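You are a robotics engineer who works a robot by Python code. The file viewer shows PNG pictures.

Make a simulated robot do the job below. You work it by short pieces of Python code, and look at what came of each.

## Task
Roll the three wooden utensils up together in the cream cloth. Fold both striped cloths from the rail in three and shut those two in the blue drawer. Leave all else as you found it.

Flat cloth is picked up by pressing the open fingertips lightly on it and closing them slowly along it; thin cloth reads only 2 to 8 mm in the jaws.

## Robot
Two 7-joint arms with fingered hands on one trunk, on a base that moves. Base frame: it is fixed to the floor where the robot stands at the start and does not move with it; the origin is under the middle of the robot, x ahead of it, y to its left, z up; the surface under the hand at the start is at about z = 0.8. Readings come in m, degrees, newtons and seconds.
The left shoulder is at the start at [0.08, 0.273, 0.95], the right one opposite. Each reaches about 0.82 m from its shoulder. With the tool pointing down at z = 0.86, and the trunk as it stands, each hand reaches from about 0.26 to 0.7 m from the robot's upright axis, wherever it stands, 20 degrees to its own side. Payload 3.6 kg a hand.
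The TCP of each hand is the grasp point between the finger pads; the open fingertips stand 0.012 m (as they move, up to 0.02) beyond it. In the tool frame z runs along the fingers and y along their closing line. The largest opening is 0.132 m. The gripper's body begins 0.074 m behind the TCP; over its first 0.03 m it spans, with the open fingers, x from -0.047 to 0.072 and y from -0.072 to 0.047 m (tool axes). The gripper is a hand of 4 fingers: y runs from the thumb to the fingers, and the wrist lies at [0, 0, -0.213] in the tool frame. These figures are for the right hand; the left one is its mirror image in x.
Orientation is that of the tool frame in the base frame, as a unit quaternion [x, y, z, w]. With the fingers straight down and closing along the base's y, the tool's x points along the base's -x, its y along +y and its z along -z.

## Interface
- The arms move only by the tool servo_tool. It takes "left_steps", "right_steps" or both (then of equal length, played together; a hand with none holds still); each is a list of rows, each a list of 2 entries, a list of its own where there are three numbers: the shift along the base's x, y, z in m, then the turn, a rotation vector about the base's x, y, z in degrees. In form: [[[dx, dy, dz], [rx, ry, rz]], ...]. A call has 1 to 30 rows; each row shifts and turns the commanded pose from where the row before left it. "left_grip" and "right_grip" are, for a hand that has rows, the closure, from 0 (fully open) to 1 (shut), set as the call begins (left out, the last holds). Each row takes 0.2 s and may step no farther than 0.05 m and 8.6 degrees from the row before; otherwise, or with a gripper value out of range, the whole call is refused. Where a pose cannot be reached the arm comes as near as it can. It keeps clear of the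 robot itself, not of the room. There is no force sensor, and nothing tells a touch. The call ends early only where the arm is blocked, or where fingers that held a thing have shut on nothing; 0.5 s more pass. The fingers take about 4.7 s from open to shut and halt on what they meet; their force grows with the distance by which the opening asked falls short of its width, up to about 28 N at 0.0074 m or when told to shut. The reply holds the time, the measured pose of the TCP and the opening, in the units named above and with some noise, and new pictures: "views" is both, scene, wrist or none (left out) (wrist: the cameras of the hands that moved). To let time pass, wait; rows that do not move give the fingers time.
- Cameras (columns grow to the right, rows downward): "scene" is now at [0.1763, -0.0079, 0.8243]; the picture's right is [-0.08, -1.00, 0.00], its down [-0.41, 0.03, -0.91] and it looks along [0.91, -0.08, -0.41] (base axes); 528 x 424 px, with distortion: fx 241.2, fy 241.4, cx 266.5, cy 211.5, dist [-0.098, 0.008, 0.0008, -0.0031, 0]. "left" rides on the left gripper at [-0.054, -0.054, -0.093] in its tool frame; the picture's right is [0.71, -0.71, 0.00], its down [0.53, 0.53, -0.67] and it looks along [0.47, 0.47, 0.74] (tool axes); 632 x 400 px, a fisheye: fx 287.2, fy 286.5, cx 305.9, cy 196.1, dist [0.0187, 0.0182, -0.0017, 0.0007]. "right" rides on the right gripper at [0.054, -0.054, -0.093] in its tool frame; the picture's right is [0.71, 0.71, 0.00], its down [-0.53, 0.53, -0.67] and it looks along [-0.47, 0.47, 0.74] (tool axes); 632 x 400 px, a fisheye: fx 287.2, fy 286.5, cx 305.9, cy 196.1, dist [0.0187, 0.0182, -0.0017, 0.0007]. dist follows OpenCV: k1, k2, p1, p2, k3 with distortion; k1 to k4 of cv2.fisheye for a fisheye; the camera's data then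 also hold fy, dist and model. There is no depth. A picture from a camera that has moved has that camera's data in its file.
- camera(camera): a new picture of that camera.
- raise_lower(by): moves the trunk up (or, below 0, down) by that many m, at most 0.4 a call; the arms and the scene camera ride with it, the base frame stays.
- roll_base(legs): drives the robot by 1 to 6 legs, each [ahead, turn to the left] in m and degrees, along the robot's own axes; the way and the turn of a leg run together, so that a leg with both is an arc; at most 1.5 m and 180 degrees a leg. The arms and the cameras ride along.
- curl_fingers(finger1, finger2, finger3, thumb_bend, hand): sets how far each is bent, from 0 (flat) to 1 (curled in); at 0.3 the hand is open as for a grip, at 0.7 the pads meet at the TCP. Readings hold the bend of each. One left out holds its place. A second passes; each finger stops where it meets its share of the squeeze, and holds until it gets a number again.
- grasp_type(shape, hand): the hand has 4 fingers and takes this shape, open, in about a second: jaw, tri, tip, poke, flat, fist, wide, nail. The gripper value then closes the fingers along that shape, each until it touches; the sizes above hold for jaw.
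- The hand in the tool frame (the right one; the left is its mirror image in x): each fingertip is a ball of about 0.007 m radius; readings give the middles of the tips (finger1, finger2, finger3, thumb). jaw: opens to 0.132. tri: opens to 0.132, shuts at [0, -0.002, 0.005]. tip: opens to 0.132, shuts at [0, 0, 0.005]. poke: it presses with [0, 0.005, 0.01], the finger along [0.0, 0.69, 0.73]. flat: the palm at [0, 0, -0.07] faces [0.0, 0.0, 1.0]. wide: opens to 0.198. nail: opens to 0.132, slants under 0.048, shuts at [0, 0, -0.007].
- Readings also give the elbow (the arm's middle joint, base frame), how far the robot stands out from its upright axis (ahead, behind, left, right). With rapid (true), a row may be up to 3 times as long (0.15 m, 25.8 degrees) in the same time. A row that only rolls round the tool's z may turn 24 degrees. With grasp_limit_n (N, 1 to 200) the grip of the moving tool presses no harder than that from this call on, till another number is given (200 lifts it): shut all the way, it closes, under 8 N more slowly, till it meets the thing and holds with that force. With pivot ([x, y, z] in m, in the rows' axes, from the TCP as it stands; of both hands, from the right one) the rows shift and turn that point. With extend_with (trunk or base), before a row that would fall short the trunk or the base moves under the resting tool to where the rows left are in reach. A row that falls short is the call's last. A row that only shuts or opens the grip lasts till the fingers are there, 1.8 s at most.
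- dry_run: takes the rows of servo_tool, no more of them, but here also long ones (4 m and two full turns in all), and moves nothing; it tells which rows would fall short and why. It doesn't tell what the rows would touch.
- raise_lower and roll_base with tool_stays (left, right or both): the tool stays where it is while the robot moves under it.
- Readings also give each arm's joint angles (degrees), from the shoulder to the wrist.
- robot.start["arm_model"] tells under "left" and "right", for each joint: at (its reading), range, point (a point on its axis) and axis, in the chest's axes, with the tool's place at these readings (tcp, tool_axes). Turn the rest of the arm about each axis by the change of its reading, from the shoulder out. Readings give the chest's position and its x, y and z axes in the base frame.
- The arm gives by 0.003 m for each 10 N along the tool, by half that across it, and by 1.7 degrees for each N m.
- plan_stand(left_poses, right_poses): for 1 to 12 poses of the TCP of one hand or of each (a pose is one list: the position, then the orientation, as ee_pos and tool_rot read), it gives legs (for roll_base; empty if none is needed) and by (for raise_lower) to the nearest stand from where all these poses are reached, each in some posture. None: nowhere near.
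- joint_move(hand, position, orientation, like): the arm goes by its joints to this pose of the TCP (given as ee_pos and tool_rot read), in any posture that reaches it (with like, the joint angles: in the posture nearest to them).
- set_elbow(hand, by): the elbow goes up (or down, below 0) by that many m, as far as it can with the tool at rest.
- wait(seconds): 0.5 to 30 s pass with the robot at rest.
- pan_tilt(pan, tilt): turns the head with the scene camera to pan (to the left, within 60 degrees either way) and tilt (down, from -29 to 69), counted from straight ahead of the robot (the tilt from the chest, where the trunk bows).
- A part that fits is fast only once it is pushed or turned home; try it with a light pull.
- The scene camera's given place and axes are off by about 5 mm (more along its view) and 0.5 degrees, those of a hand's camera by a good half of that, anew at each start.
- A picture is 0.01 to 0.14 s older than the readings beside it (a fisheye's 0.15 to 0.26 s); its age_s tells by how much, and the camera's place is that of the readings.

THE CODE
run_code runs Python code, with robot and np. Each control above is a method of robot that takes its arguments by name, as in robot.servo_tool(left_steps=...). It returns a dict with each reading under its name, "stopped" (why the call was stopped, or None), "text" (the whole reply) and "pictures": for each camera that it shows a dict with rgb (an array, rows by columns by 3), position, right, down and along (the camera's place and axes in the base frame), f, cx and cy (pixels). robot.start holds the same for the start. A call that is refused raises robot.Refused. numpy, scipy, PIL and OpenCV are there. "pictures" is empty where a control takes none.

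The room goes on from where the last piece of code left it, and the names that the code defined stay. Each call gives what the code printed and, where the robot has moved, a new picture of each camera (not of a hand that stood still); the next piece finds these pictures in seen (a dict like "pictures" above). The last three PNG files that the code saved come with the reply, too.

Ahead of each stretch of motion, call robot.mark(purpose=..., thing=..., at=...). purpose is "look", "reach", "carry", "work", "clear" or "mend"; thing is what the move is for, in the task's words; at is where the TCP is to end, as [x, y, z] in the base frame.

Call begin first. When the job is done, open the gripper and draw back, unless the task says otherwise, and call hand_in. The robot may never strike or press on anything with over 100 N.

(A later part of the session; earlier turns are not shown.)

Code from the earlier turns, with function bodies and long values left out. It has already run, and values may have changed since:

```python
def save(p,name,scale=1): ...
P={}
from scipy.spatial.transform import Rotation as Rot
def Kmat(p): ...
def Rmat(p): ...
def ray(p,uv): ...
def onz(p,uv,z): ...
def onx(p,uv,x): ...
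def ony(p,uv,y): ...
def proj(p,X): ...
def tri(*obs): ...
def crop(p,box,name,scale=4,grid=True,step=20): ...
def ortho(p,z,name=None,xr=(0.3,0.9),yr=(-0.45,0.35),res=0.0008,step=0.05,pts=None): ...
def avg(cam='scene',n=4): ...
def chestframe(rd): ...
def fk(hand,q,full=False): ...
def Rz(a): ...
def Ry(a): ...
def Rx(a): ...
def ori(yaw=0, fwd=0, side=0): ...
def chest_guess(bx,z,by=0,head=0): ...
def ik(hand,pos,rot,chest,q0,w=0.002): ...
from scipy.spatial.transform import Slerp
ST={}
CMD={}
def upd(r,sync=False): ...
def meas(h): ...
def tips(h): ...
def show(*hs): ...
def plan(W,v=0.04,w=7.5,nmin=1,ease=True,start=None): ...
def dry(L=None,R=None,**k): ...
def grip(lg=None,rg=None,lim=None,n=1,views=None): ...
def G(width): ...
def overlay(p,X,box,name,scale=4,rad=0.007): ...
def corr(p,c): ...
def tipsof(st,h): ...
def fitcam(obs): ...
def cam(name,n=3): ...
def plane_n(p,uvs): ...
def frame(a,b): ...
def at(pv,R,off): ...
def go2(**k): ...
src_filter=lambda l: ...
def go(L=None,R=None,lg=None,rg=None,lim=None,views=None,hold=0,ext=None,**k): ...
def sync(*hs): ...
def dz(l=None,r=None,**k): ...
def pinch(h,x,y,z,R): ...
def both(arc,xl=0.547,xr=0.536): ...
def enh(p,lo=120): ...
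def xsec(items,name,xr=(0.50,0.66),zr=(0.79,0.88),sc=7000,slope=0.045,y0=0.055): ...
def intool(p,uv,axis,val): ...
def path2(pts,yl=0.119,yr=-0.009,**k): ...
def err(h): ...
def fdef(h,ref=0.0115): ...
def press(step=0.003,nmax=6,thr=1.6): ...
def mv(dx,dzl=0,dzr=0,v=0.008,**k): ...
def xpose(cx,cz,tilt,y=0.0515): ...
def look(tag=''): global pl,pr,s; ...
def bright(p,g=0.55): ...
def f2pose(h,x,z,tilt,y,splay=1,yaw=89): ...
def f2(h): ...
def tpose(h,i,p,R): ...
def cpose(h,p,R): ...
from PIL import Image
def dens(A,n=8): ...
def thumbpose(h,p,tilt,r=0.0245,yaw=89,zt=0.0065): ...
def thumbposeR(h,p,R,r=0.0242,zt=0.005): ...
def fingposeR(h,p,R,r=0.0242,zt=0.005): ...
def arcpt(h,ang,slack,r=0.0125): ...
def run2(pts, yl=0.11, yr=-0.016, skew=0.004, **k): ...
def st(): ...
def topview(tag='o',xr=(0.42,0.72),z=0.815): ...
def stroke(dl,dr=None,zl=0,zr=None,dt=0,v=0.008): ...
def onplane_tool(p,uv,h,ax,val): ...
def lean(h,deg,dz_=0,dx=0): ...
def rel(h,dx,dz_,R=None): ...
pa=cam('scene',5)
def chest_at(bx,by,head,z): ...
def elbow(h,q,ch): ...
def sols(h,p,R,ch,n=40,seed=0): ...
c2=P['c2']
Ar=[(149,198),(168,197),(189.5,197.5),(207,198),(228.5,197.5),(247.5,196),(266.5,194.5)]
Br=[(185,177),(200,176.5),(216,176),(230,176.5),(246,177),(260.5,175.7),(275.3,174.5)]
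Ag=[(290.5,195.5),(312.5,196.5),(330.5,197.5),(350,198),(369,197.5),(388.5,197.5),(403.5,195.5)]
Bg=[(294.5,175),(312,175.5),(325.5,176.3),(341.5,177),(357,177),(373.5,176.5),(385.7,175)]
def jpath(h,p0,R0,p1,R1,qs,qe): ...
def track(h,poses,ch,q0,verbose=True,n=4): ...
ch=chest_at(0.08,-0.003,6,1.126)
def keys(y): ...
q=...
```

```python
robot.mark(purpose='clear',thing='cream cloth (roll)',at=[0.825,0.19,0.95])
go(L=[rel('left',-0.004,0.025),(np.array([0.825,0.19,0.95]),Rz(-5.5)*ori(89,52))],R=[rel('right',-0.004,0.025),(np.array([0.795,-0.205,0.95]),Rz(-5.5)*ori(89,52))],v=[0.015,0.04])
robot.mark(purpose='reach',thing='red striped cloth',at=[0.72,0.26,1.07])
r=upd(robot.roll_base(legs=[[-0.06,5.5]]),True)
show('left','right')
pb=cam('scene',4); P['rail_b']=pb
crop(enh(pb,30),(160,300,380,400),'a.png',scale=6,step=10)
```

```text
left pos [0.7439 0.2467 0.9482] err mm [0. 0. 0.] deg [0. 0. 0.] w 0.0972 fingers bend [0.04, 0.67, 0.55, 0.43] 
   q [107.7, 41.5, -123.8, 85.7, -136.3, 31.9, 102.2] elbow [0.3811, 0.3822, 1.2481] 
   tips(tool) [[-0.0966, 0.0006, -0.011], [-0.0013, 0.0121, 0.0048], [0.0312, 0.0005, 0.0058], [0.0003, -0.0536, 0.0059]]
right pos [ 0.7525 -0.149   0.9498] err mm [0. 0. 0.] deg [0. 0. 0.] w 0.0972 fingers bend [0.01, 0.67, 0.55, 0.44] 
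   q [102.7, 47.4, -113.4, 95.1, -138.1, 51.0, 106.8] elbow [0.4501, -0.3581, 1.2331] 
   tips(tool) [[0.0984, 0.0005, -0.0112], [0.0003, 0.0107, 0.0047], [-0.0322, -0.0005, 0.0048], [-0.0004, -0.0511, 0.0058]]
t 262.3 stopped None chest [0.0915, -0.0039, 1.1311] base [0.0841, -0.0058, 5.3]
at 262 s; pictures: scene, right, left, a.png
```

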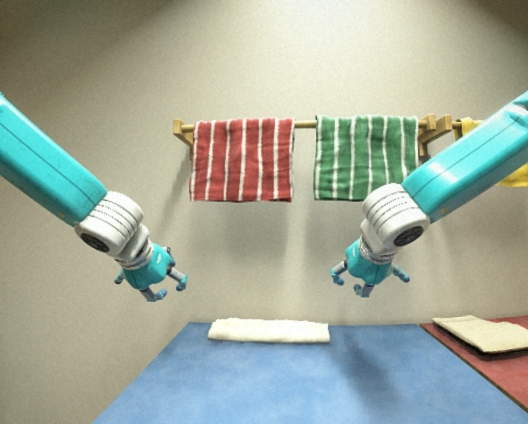

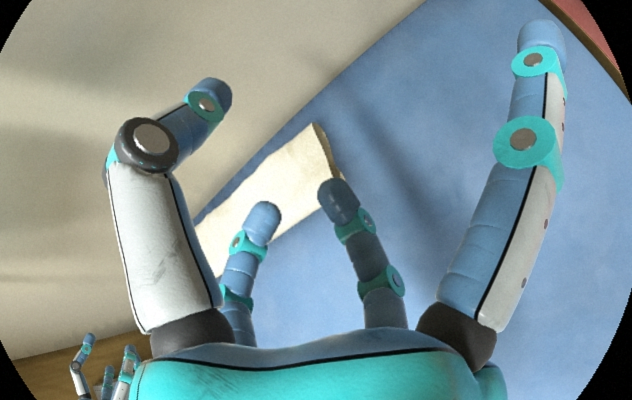

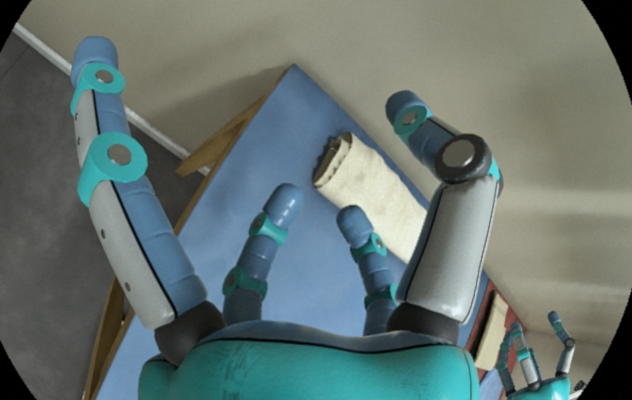

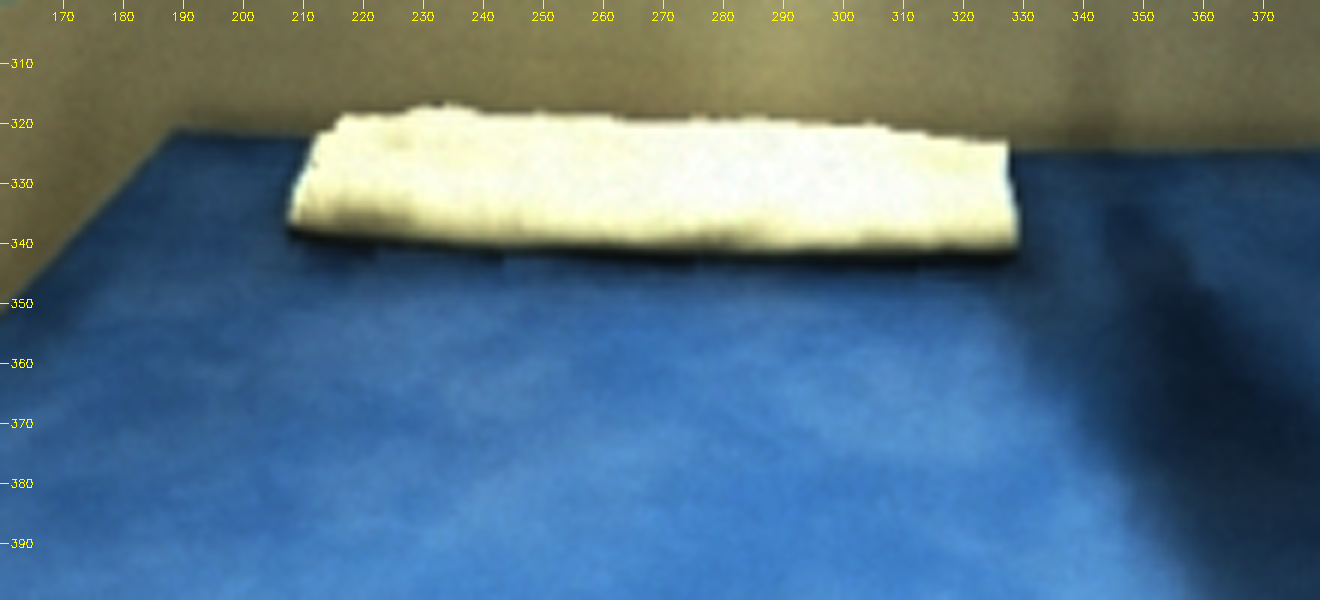

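```python
robot.mark(purpose='reach',thing='red striped cloth',at=[0.72,0.26,1.07])
upd(robot.curl_fingers(finger1=0.0,finger2=0.57,finger3=0.18,thumb_bend=0.57,hand='left'))
try:
    r=upd(robot.joint_move(hand='left',position=[0.72,0.25,1.075],orientation=ori(89,112).as_quat().tolist(),like=[87,48,-100,96,-35,-75,-48]),True); print(r['stopped'])
    show('left')
    robot.mark(purpose='reach',thing='red striped cloth',at=[0.72,-0.10,1.075])
    upd(robot.curl_fingers(finger1=0.0,finger2=0.57,finger3=0.18,thumb_bend=0.57,hand='right'))
    r=upd(robot.joint_move(hand='right',position=[0.72,-0.11,1.075],orientation=ori(89,112).as_quat().tolist(),like=[86,44,-98,102,-27,-93,-59]),True); print(r['stopped'])
    show('right')
except robot.Refused as e: print('REFUSED',e)
```

```text
REFUSED it found no way there; nothing moved
at 264 s; pictures: scene, left
```

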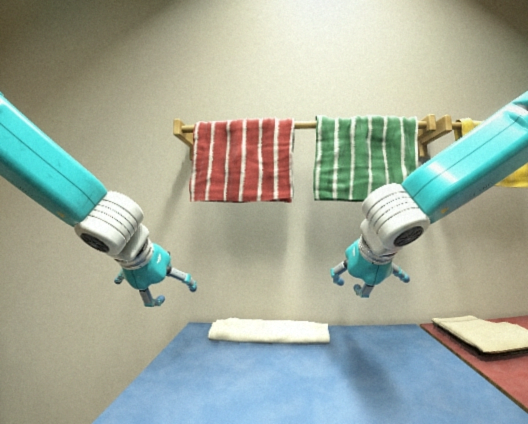

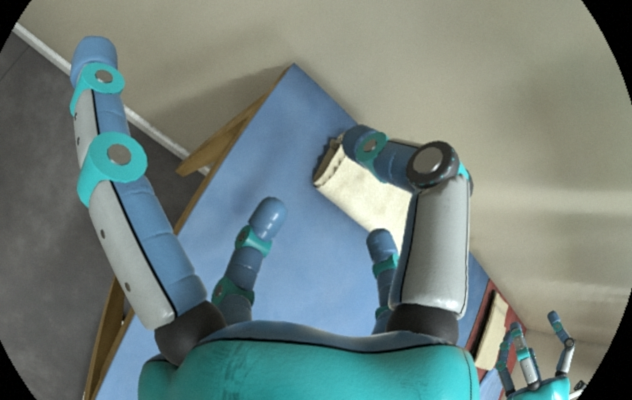

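```python
def chnow(): return (np.array(ST['chest position']),np.array(ST['chest axes']).T)
def jdev(h,q0,q1,ch):
    Ps=np.array([ch[0]+ch[1]@fk(h,np.array(q0)*(1-t)+np.array(q1)*t)[0] for t in np.linspace(0,1,21)])
    a,b=Ps[0],Ps[-1]; d=b-a; s=np.clip((Ps-a)@d/(d@d),0,1); dev=np.linalg.norm(Ps-(a+s[:,None]*d),axis=1).max()
    return round(dev,3),round(min(a[2],b[2])-Ps[:,2].min(),3),Ps[:,1].min().round(3),Ps[:,1].max().round(3),Ps[:,0].max().round(3)
ch=chnow()
for h,s,y in(('left',1,0.22),('right',-1,-0.08)):
    q0=ST[h+'_joint angles']
    for z,t,yw in[(1.075,112,0),(1.10,112,0),(1.10,112,15),(1.10,120,20),(1.08,120,30),(1.10,105,25)]:
      for q3 in(-80,-100,-120):
        R=Rz(-s*yw)*ori(89,t); q1,e,a=ik(h,[0.72,y,z],R,ch,[87+(-100-q3)*0.4,45,q3,96,-35,-75,-48])
        print(h,z,t,yw,q1.round(0),round(e,4),jdev(h,q0,q1,ch))
```

```text
left 1.075 112 0 [ 77.  45. -90.  95. -40. -74. -58.] 0.0 (np.float64(0.199), np.float64(0.04), np.float64(0.047), np.float64(0.247), np.float64(0.743))
left 1.075 112 0 [  85.   44. -102.   94.  -35.  -79.  -52.] 0.0 (np.float64(0.191), np.float64(0.038), np.float64(0.055), np.float64(0.247), np.float64(0.743))
left 1.075 112 0 [  92.   42. -113.   94.  -29.  -83.  -45.] 0.0 (np.float64(0.186), np.float64(0.037), np.float64(0.06), np.float64(0.247), np.float64(0.743))
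left 1.1 112 0 [ 79.  46. -89.  97. -37. -73. -60.] 0.0 (np.float64(0.201), np.float64(0.035), np.float64(0.046), np.float64(0.247), np.float64(0.743))
left 1.1 112 0 [  87.   46. -101.   97.  -33.  -78.  -53.] 0.0 (np.float64(0.191), np.float64(0.033), np.float64(0.055), np.float64(0.247), np.float64(0.743))
left 1.1 112 0 [  95.   44. -112.   97.  -28.  -82.  -46.] 0.0 (np.float64(0.186), np.float64(0.032), np.float64(0.06), np.float64(0.247), np.float64(0.743))
left 1.1 112 15 [ 78.  53. -91.  96. -50. -58. -44.] 0.0 (np.float64(0.168), np.float64(0.036), np.float64(0.083), np.float64(0.247), np.float64(0.743))
left 1.1 112 15 [  87.   52. -104.   96.  -47.  -65.  -38.] 0.0 (np.float64(0.16), np.float64(0.034), np.float64(0.091), np.float64(0.247), np.float64(0.743))
left 1.1 112 15 [  96.   49. -116.   96.  -42.  -71.  -31.] 0.0 (np.float64(0.156), np.float64(0.033), np.float64(0.095), np.float64(0.247), np.float64(0.743))
left 1.1 120 20 [ 78.  50. -94.  89. -63. -63. -30.] 0.0 (np.float64(0.16), np.float64(0.036), np.float64(0.09), np.float64(0.247), np.float64(0.743))
left 1.1 120 20 [  86.   49. -107.   89.  -58.  -70.  -26.] 0.0 (np.float64(0.153), np.float64(0.035), np.float64(0.096), np.float64(0.247), np.float64(0.743))
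left 1.1 120 20 [  93.   46. -118.   88.  -52.  -76.  -21.] 0.0 (np.float64(0.151), np.float64(0.035), np.float64(0.099), np.float64(0.247), np.float64(0.743))
left 1.08 120 30 [  80.   49. -101.   82.  -75.  -63.  -12.] 0.0 (np.float64(0.136), np.float64(0.037), np.float64(0.113), np.float64(0.247), np.float64(0.743))
left 1.08 120 30 [  86.   47. -113.   82.  -68.  -70.  -10.] 0.0 (np.float64(0.132), np.float64(0.038), np.float64(0.117), np.float64(0.247), np.float64(0.743))
left 1.08 120 30 [  92.   44. -123.   82.  -62.  -76.   -7.] 0.0 (np.float64(0.132), np.float64(0.039), np.float64(0.118), np.float64(0.247), np.float64(0.743))
left 1.1 105 25 [ 80.  58. -90.  96. -56. -43. -34.] 0.0 (np.float64(0.137), np.float64(0.032), np.float64(0.116), np.float64(0.247), np.float64(0.743))
left 1.1 105 25 [  90.   57. -105.   96.  -54.  -50.  -27.] 0.0 (np.float64(0.127), np.float64(0.029), np.float64(0.124), np.float64(0.247), np.float64(0.743))
left 1.1 105 25 [  99.   54. -119.   96.  -51.  -57.  -20.] 0.0 (np.float64(0.124), np.float64(0.028), np.float64(0.129), np.float64(0.247), np.float64(0.743))
right 1.075 112 0 [ 77.  38. -89.  97. -34. -91. -69.] 0.0 (np.float64(0.224), np.float64(0.049), np.float64(-0.148), np.float64(0.098), np.float64(0.751))
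right 1.075 112 0 [ 84.  37. -99.  97. -27. -95. -62.] 0.0 (np.float64(0.218), np.float64(0.049), np.float64(-0.148), np.float64(0.093), np.float64(0.751))
right 1.075 112 0 [  91.   36. -108.   97.  -21.  -98.  -55.] 0.0 (np.float64(0.216), np.float64(0.049), np.float64(-0.148), np.float64(0.091), np.float64(0.751))
right 1.1 112 0 [ 79.  39. -87. 100. -32. -90. -71.] 0.0 (np.float64(0.231), np.float64(0.044), np.float64(-0.148), np.float64(0.099), np.float64(0.751))
right 1.1 112 0 [ 87.  39. -98. 100. -25. -94. -63.] 0.0 (np.float64(0.225), np.float64(0.043), np.float64(-0.148), np.float64(0.094), np.float64(0.751))
right 1.1 112 0 [  94.   37. -107.   99.  -19.  -97.  -56.] 0.0 (np.float64(0.223), np.float64(0.044), np.float64(-0.148), np.float64(0.091), np.float64(0.751))
right 1.1 112 15 [ 78.  47. -89. 104. -38. -75. -60.] 0.0 (np.float64(0.212), np.float64(0.047), np.float64(-0.148), np.float64(0.067), np.float64(0.751))
right 1.1 112 15 [  87.   47. -101.  104.  -34.  -80.  -53.] 0.0 (np.float64(0.207), np.float64(0.046), np.float64(-0.148), np.float64(0.062), np.float64(0.751))
right 1.1 112 15 [  95.   45. -112.  103.  -29.  -85.  -46.] 0.0 (np.float64(0.206), np.float64(0.046), np.float64(-0.148), np.float64(0.06), np.float64(0.751))
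right 1.1 120 20 [ 76.  47. -91.  98. -52. -74. -50.] 0.0 (np.float64(0.204), np.float64(0.05), np.float64(-0.148), np.float64(0.06), np.float64(0.751))
right 1.1 120 20 [  85.   46. -102.   98.  -46.  -81.  -45.] 0.0 (np.float64(0.2), np.float64(0.049), np.float64(-0.148), np.float64(0.055), np.float64(0.751))
right 1.1 120 20 [  92.   43. -113.   98.  -41.  -86.  -39.] 0.0 (np.float64(0.2), np.float64(0.05), np.float64(-0.148), np.float64(0.054), np.float64(0.751))
right 1.08 120 30 [ 75.  49. -94.  95. -61. -68. -37.] 0.0 (np.float64(0.184), np.float64(0.054), np.float64(-0.148), np.float64(0.038), np.float64(0.751))
right 1.08 120 30 [  84.   47. -106.   95.  -56.  -75.  -32.] 0.0 (np.float64(0.182), np.float64(0.054), np.float64(-0.148), np.float64(0.035), np.float64(0.751))
right 1.08 120 30 [  91.   44. -117.   95.  -51.  -82.  -27.] 0.0 (np.float64(0.183), np.float64(0.056), np.float64(-0.148), np.float64(0.034), np.float64(0.751))
right 1.1 105 25 [ 80.  55. -90. 107. -36. -60. -55.] 0.0 (np.float64(0.192), np.float64(0.045), np.float64(-0.148), np.float64(0.041), np.float64(0.751))
right 1.1 105 25 [  90.   54. -102.  107.  -34.  -66.  -47.] 0.0 (np.float64(0.186), np.float64(0.044), np.float64(-0.148), np.float64(0.035), np.float64(0.751))
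right 1.1 105 25 [  99.   51. -114.  107.  -32.  -70.  -39.] 0.0 (np.float64(0.184), np.float64(0.044), np.float64(-0.148), np.float64(0.032), np.float64(0.751))
at 264 s; pictures: none, as the robot has not moved
```

```python
def jm(h,p,R,seed):
    q1,e,a=ik(h,p,R,chnow(),seed); print(q1.round(0),jdev(h,ST[h+'_joint angles'],q1,chnow()))
    r=upd(robot.joint_move(hand=h,position=list(map(float,p)),orientation=R.as_quat().tolist(),like=q1.round(1).tolist()),True); print(r['stopped']); show(h)
try:
    robot.mark(purpose='reach',thing='red striped cloth',at=[0.72,0.23,1.09])
    jm('left',[0.72,0.23,1.09],Rz(-20)*ori(89,112),[90,50,-108,94,-52,-64,-30])
    robot.mark(purpose='reach',thing='red striped cloth',at=[0.72,-0.10,1.09])
    upd(robot.curl_fingers(finger1=0.0,finger2=0.57,finger3=0.18,thumb_bend=0.57,hand='right'))
    jm('right',[0.72,-0.10,1.09],Rz(28)*ori(89,108),[92,53,-106,105,-38,-66,-42])
except robot.Refused as e: print('REFUSED',e)
```

```text
[  89.   53. -109.   93.  -53.  -63.  -27.] (np.float64(0.143), np.float64(0.034), np.float64(0.112), np.float64(0.247), np.float64(0.743))
REFUSED it found no way there; nothing moved
at 264 s; pictures: scene
```

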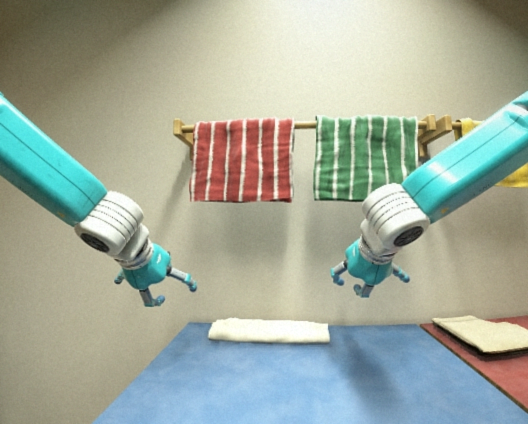

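```python
r=dry(L=[(np.array([0.73,0.22,1.09]),ori(89,118))])
r=dry(L=[(np.array([0.73,0.22,1.03]),Rz(-45)*ori(89,70)),(np.array([0.72,0.22,1.09]),Rz(-30)*ori(89,112)),(np.array([0.73,0.2,1.11]),ori(89,120))])
r=dry(R=[(np.array([0.73,-0.03,1.09]),ori(89,118))])
```

```text
rows 11 left hand would fall short: row 4, 5, 6, 7, 8, 9, 10, 11 (row 4: joint 5 at its end (1 is at the shoulder); short by 0.014 m and 7.0 degrees; another posture of the arm reaches the last pose; with extend_with the robot looks for a place from which the rows are in reach)
left fingertips at the last pose, as now bent (base frame): [[0.72, 0.318, 1.087], [0.747, 0.221, 1.069], [0.735, 0.157, 1.092], [0.721, 0.22, 1.119]]
rows 19 every row is in reach
left fingertips at the last pose, as now bent (base frame): [[0.72, 0.298, 1.106], [0.748, 0.2, 1.089], [0.735, 0.137, 1.112], [0.72, 0.199, 1.139]]
rows 11 every row is in reach
right fingertips at the last pose, as now bent (base frame): [[0.721, -0.128, 1.084], [0.74, -0.029, 1.083], [0.735, 0.002, 1.093], [0.711, -0.031, 1.139]]
at 264 s; pictures: scene
```

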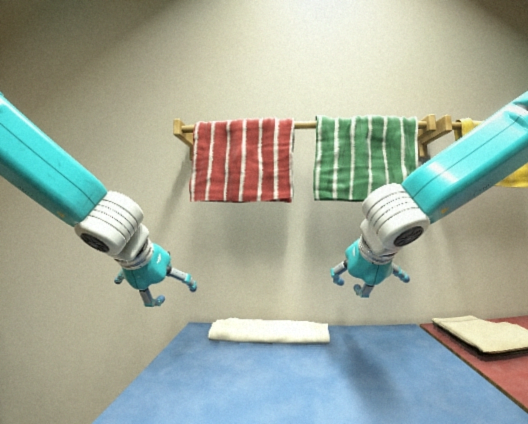

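```python
def rows_of(h,poses,start=None):
    p,R=start or CMD[h]; out=[]
    for p2,R2 in poses:
        out.append([(np.array(p2)-p).round(5).tolist(),(R2*R.inv()).as_rotvec(degrees=True).round(3).tolist()]); p,R=np.array(p2),R2
    return out
def dryl(**W):
    r=robot.dry_run(**{h+'_steps':rows_of(h,x) for h,x in W.items()}); return r['text'].split('\nleft fingertips')[0].split('\nright fingertips')[0]
for h,s,y0,y in(('left',1,0.24,0.2),('right',-1,-0.13,-0.02)):
    for via in ([(45,70),(30,112)],[(40,58),(45,85),(25,112)],[(50,60),(55,85),(30,112)],[]):
        ps_=[(np.array([0.73,y0+(y-y0)*(i+1)/(len(via)+1)*0.6,0.96+0.14*(i+1)/(len(via)+1)]),Rz(-s*a)*ori(89,t)) for i,(a,t) in enumerate(via)]
        end=(np.array([0.73,y,1.11]),ori(89,120)); ps_.append(end)
        res=[dryl(**{h:ps_})[:150]]
        for sg in(1,-1):
            res.append(dryl(**{h:ps_+[(end[0],end[1]*Rz(sg*100))]})[:60])
        print(h,via,res)
```

```text
left [(45, 70), (30, 112)] ['every row is in reach', 'every row is in reach', 'every row is in reach']
left [(40, 58), (45, 85), (25, 112)] ['every row is in reach', 'every row is in reach', 'every row is in reach']
left [(50, 60), (55, 85), (30, 112)] ['every row is in reach', 'every row is in reach', 'every row is in reach']
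left [] ['left hand would fall short: row 1 (row 1: joint 5 at its end (1 is at the shoulder); short by 0.127 m and 52.0 degrees; another posture of the arm rea', 'left hand would fall short: row 1, 2 (row 1: joint 5 at its ', 'left hand would fall short: row 1, 2 (row 1: joint 5 at its ']
right [(45, 70), (30, 112)] ["right hand would fall short: row 3 (row 3: the arm would meet the robot's body; short by 0.056 m and 20.0 degrees; another posture of the arm reaches ", 'right hand would fall short: row 3, 4 (row 3: the arm would ', 'right hand would fall short: row 3, 4 (row 3: the arm would ']
right [(40, 58), (45, 85), (25, 112)] ["right hand would fall short: row 4 (row 4: the arm would meet the robot's body; short by 0.058 m and 20.0 degrees; another posture of the arm reaches ", 'right hand would fall short: row 4, 5 (row 4: the arm would ', 'right hand would fall short: row 4, 5 (row 4: the arm would ']
right [(50, 60), (55, 85), (30, 112)] ['every row is in reach', 'every row is in reach', 'every row is in reach']
right [] ['every row is in reach', 'right hand would fall short: row 2 (row 2: joint 5, 7 at its', 'every row is in reach']
at 264 s; pictures: scene
```

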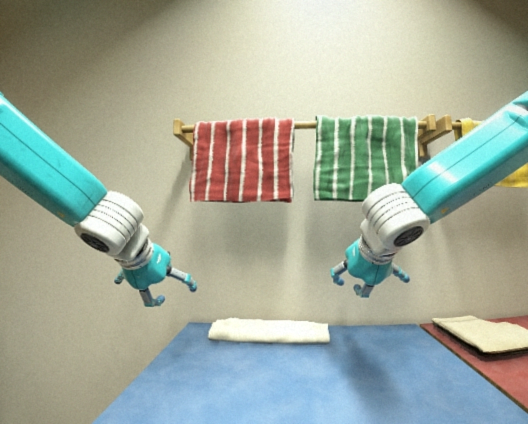

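```python
via=[(50,60),(55,85),(28,112)]
def appr(h,s,y0,y):
    ps_=[(np.array([0.725-0.005*i,y0+(y-y0)*(i+1)/4*0.7,0.96+0.14*(i+1)/4]),Rz(-s*a)*ori(89,t)) for i,(a,t) in enumerate(via)]
    return ps_+[(np.array([0.735,y,1.108]),Rz(-s*5)*ori(89,120))]
AL=appr('left',1,0.245,0.198); AR=appr('right',-1,-0.145,-0.008)
rows,traj=plan({'left':AL,'right':AR},v=0.04,w=8,ease=False); print(len(rows['left']))
ext={'left':rows_of('left',keys(0.195)[1:],AL[-1]),'right':rows_of('right',keys(-0.01)[1:],AR[-1])}
r=robot.dry_run(left_steps=rows['left']+ext['left'],right_steps=rows['right']+ext['right']); print(r['text'])
for sg in(1,-1):
    r=robot.dry_run(left_steps=rows['left']+rows_of('left',[(AL[-1][0],AL[-1][1]*Rz(sg*95))],AL[-1]),right_steps=rows['right']+rows_of('right',[(AR[-1][0],AR[-1][1]*Rz(sg*95))],AR[-1])); print(r['text'][:300])
```

```text
18
every row is in reach
left fingertips at the last pose, as now bent (base frame): [[0.433, 0.293, 0.842], [0.413, 0.196, 0.816], [0.437, 0.132, 0.826], [0.465, 0.195, 0.837]]
right fingertips at the last pose, as now bent (base frame): [[0.43, -0.108, 0.84], [0.427, -0.01, 0.822], [0.438, 0.022, 0.826], [0.486, -0.011, 0.845]]
every row is in reach
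left fingertips at the last pose, as now bent (base frame): [[0.677, 0.193, 1.188], [0.741, 0.225, 1.114], [0.772, 0.202, 1.057], [0.739, 0.168, 1.108]]
right fingertips at the last pose, as now bent (base frame): [[0.774, 0.006, 1.019], [0.738, 0.003, 1.112], [0.724, -0.012, 1
every row is in reach
left fingertips at the last pose, as now bent (base frame): [[0.774, 0.188, 1.018], [0.737, 0.171, 1.113], [0.709, 0.205, 1.166], [0.744, 0.227, 1.109]]
right fingertips at the last pose, as now bent (base frame): [[0.677, -0.006, 1.188], [0.74, -0.018, 1.112], [0.756, -0.008,
at 264 s; pictures: scene
```

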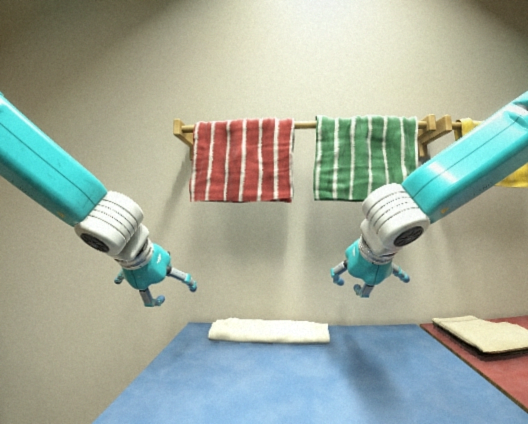

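```python
robot.mark(purpose='reach',thing='red striped cloth',at=AL[-1][0].tolist())
upd(robot.curl_fingers(finger1=0.0,finger2=0.57,finger3=0.18,thumb_bend=0.57,hand='right'))
go(L=AL,R=AR,v=0.04,w=8,ease=False,hold=1)
show('left','right')
ps=cam('scene',3); pl=cam('left',4); pr=cam('right',4)
Image.fromarray(pl['rgb']).resize((1264,800),Image.LANCZOS).save('l.png')
Image.fromarray(pr['rgb']).resize((1264,800),Image.LANCZOS).save('r.png')
```

```text
left pos [0.7358 0.1978 1.1076] err mm [ 0.8 -0.2 -0.4] deg [ 0.  -0.1  0.3] w 0.0882 fingers bend [0.04, 0.56, 0.18, 0.55] 
   q [47.2, 25.4, -38.3, 86.2, -72.9, -37.5, -74.4] elbow [0.325, 0.385, 0.9498] 
   tips(tool) [[-0.0979, -0.0001, -0.0109], [-0.0009, 0.0288, 0.0056], [0.0852, 0.0002, -0.0009], [-0.0002, -0.0303, 0.0042]]
right pos [ 0.7355 -0.0076  1.1081] err mm [0.5 0.4 0.1] deg [ 0.  -0.2 -0.2] w 0.0876 fingers bend [0.05, 0.56, 0.19, 0.56] 
   q [67.0, 24.4, -68.7, 82.9, -53.6, -74.4, -76.1] elbow [0.449, -0.2932, 1.028] 
   tips(tool) [[0.0972, -0.0005, -0.0109], [0.0001, 0.03, 0.0056], [-0.0841, 0.0005, -0.0015], [0.0, -0.0298, 0.0055]]
t 270.4 stopped None chest [0.0916, -0.0038, 1.1303] base [0.084, -0.0058, 5.3]
at 270 s; pictures: scene, right, left, l.png, r.png
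```

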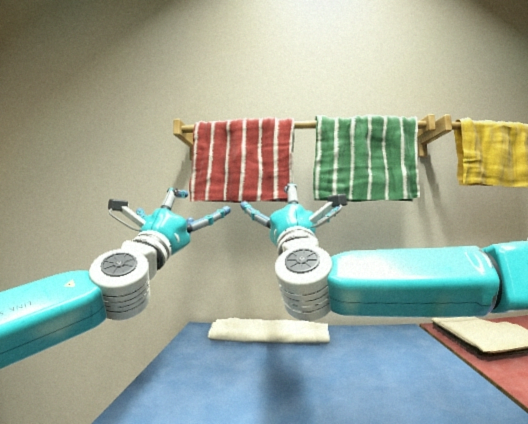

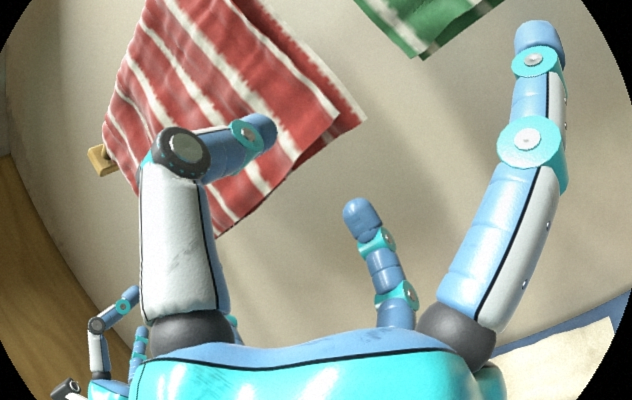

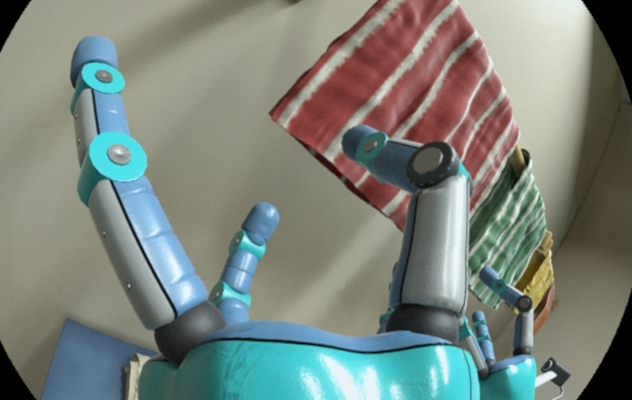

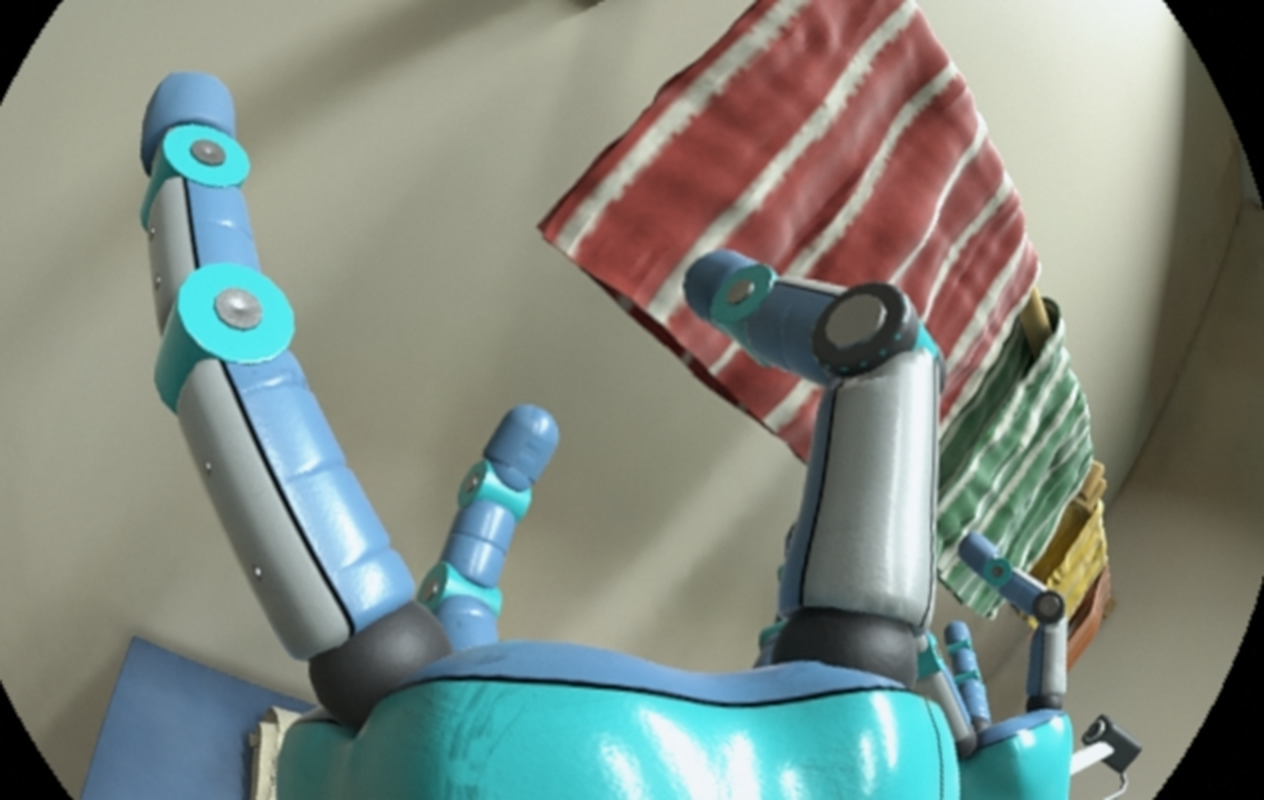

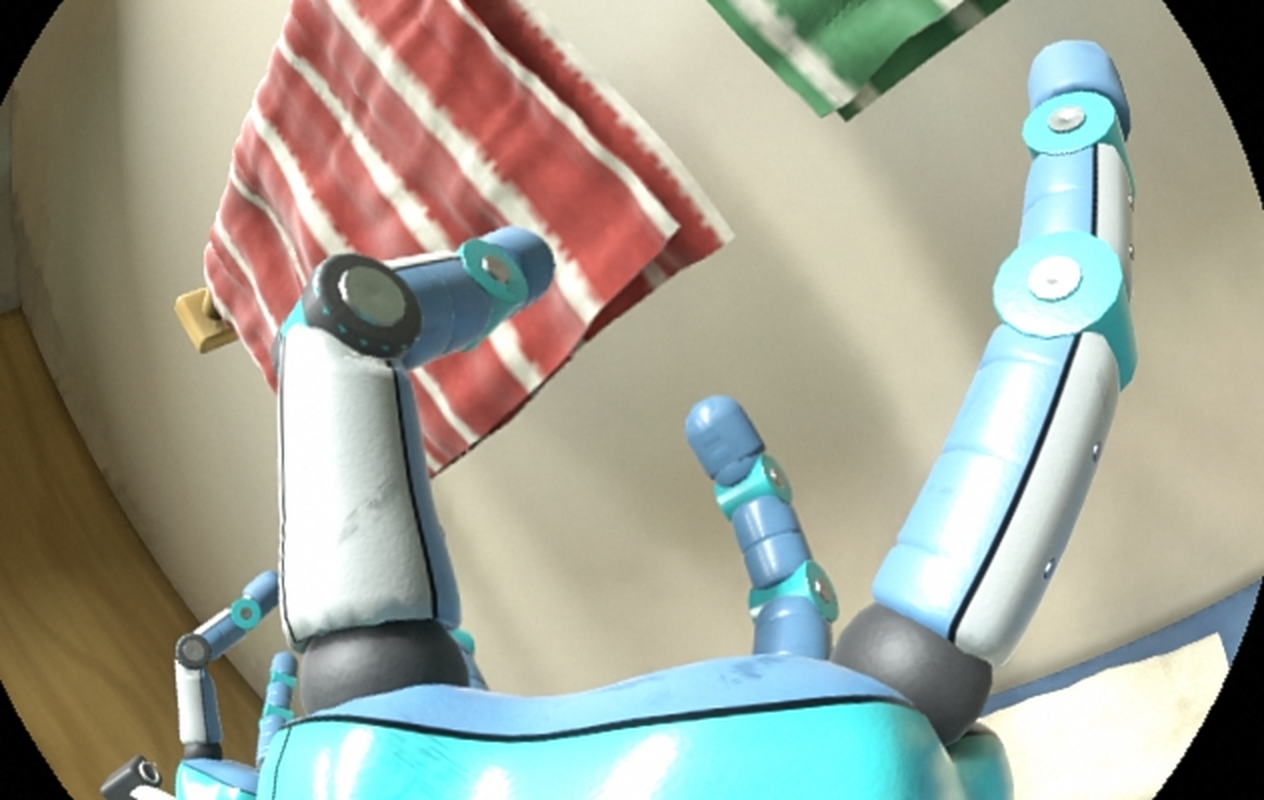

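```python
ps=cam('scene',8); pl=cam('left',8); pr=cam('right',8); P['L_red']=pl; P['R_red']=pr; P['S_red']=ps
crop(bright(pl) if 0 else pl,(255,60,415,240),'a.png',scale=6,step=10)
crop(pr,(195,70,385,250),'b.png',scale=6,step=10)
pa2=cam('scene',1)
im=Image.fromarray(pa['rgb']).crop((140,170,280,210)).resize((1400,400),Image.BICUBIC); im2=Image.fromarray(pb['rgb']).crop((183,175,303,209)).resize((1400,397),Image.BICUBIC)
Image.fromarray(np.vstack([np.array(im),np.array(im2)])).save('c.png')
print(pl['position'],pr['position'])
```

```text
[0.63   0.2628 1.1107] [ 0.634  -0.0683  1.1107]
at 270 s; pictures: a.png, b.png, c.png
```

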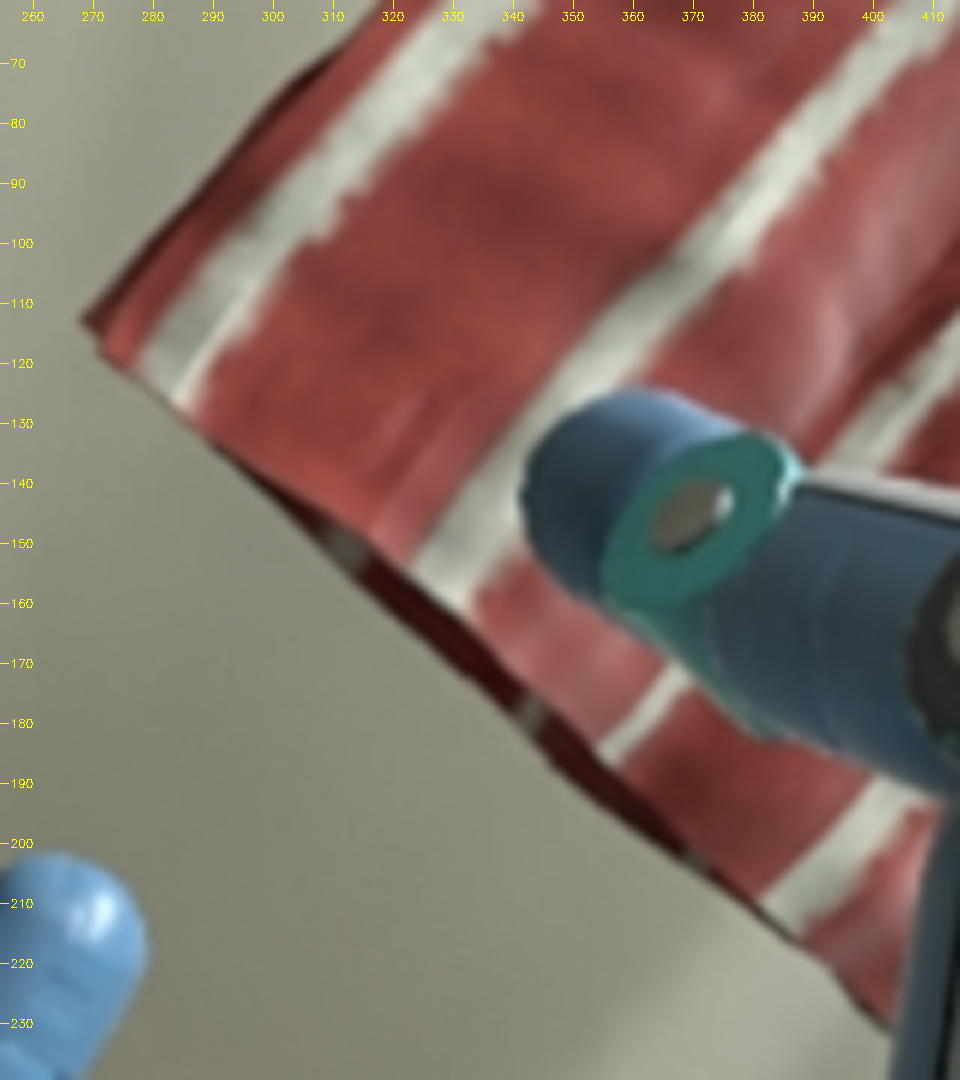

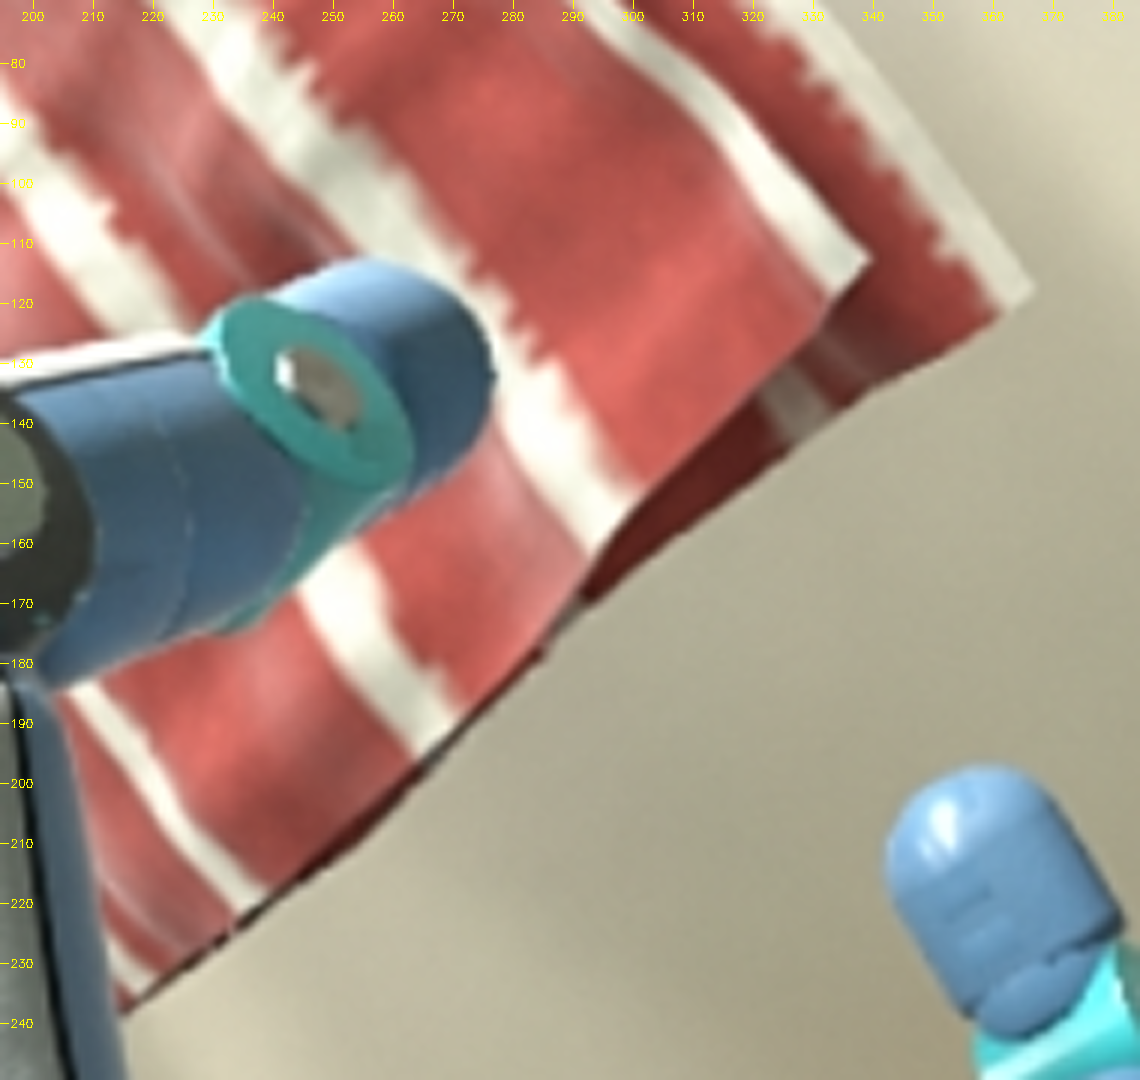

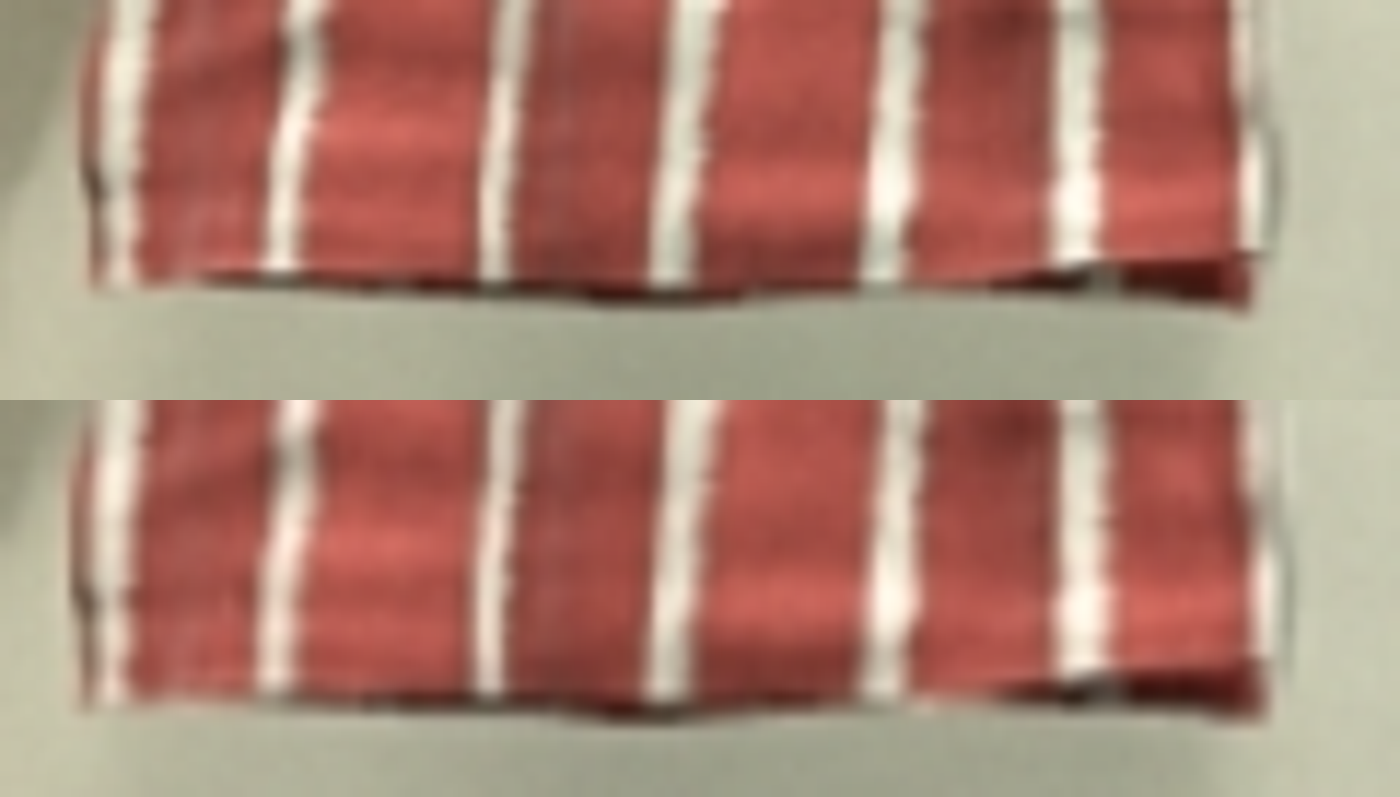

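```python
def T_(*a):
    X,e=tri(*a); return X.round(4),np.round(e,4)
print('front s4 L+R',T_((pl,(384,212)),(pr,(236,220))))
print('front s3 L+R',T_((pl,(355.5,185)),(pr,(219,233.5))))
for nm,l,a,c in[('corner',(270.5,118),(149,198),(185,177)),('s1',(281,125),(151.7,198),(187,177)),('s2',(327,158),(168,197),(200,176.5)),('s3',(355.5,185),(189.5,197.5),(216,176)),('s4',(384,212),(207,198),(230,176.5))]:
    X=T_((pl,l),(pa,a),(c2,c)); print('front',nm,X)
for nm,r_,a,c in[('s4',(236,220),(207,198),(230,176.5)),('s5',(267,192.5),(228.5,197.5),(246,177)),('s6',(296.5,157),(247.5,196),(260.5,175.7)),('corner',(339.5,112.5),(266.5,194.5),(275.3,174.5))]:
    print('front',nm,T_((pr,r_),(pa,a),(c2,c)))
print('back right corner',T_((pr,(367,117.5)),(pa,(266.3,200.5)),(c2,(275,176.5))))
print('back s6',T_((pr,(330,141)),(pa,(250,198.5))))
for nm,uv,y in[('corner',(268,113),0.2105),('s2',(311,153.5),0.170),('s3',(342,180.5),0.131),('s4',(370,204),0.094)]:
    print('back',nm,[ony(pl,uv,y+d).round(4).tolist() for d in(-0.004,0,0.004)])
```

```text
front s4 L+R (array([0.7871, 0.0984, 1.1268]), array([0.0023, 0.0023]))
front s3 L+R (array([0.7928, 0.1331, 1.1286]), array([0.0023, 0.0023]))
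front corner (array([0.7958, 0.2118, 1.1268]), array([0.0024, 0.0009, 0.0016]))
front s1 (array([0.7924, 0.205 , 1.1269]), array([0.0025, 0.0014, 0.0014]))
front s2 (array([0.7861, 0.1695, 1.1285]), array([0.0027, 0.0015, 0.0012]))
front s3 (array([0.7961, 0.1301, 1.1285]), array([0.0028, 0.0016, 0.0014]))
front s4 (array([0.7914, 0.0935, 1.1272]), array([0.0025, 0.0016, 0.0009]))
front s4 (array([0.7824, 0.0921, 1.1253]), array([0.0015, 0.0007, 0.002 ]))
front s5 (array([0.7809, 0.0508, 1.1251]), array([0.0016, 0.0011, 0.0012]))
front s6 (array([0.7774, 0.0142, 1.1285]), array([0.0013, 0.0012, 0.0014]))
front corner (array([ 0.7789, -0.0226,  1.1314]), array([0.0017, 0.0012, 0.0013]))
back right corner (array([ 0.8133, -0.0235,  1.1222]), array([0.0018, 0.0015, 0.0015]))
back s6 (array([0.817 , 0.009 , 1.1259]), array([0.0012, 0.0012]))
back corner [[0.827, 0.2065, 1.1342], [0.813, 0.2105, 1.1325], [0.799, 0.2145, 1.1309]]
back s2 [[0.8145, 0.166, 1.1299], [0.8069, 0.17, 1.1291], [0.7993, 0.174, 1.1283]]
back s3 [[0.8178, 0.127, 1.1296], [0.8122, 0.131, 1.129], [0.8067, 0.135, 1.1284]]
back s4 [[0.8143, 0.09, 1.1294], [0.81, 0.094, 1.129], [0.8057, 0.098, 1.1286]]
at 270 s; pictures: none, as the robot has not moved
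```

```python
RLr=Rz(-5)*ori(89,120); RRr=Rz(5)*ori(89,120)
def cp_(p,R): return (np.array(p)-R.apply([0,0,0.004]),R)
tL=cp_((0.785,0.197,1.146),RLr); tR=cp_((0.7755,-0.005,1.147),RRr)
robot.mark(purpose='reach',thing='red striped cloth',at=tL[0].tolist())
go(L=[(tL[0]+[-0.004,0,-0.008],RLr),tL],R=[(tR[0]+[-0.004,0,-0.008],RRr),tR],v=[0.016,0.006],hold=1)
print(tips('left').round(4),tips('right').round(4))
ps=cam('scene',4); pl=cam('left',4); pr=cam('right',4)
crop(pl,(200,60,440,280),'a.png',scale=4,step=20); crop(pr,(190,60,430,280),'b.png',scale=4,step=20)
crop(ps,(160,160,340,240),'c.png',scale=7,step=10)
```

```text
[[0.7802 0.296  1.1408]
 [0.8015 0.1974 1.1225]
 [0.775  0.1127 1.1426]
 [0.7706 0.1982 1.1729]] [[ 0.7728 -0.1023  1.139 ]
 [ 0.7929 -0.0026  1.1222]
 [ 0.7642  0.0789  1.1454]
 [ 0.7632 -0.0061  1.174 ]]
at 272 s; pictures: scene, right, left, a.png, b.png, c.png
```

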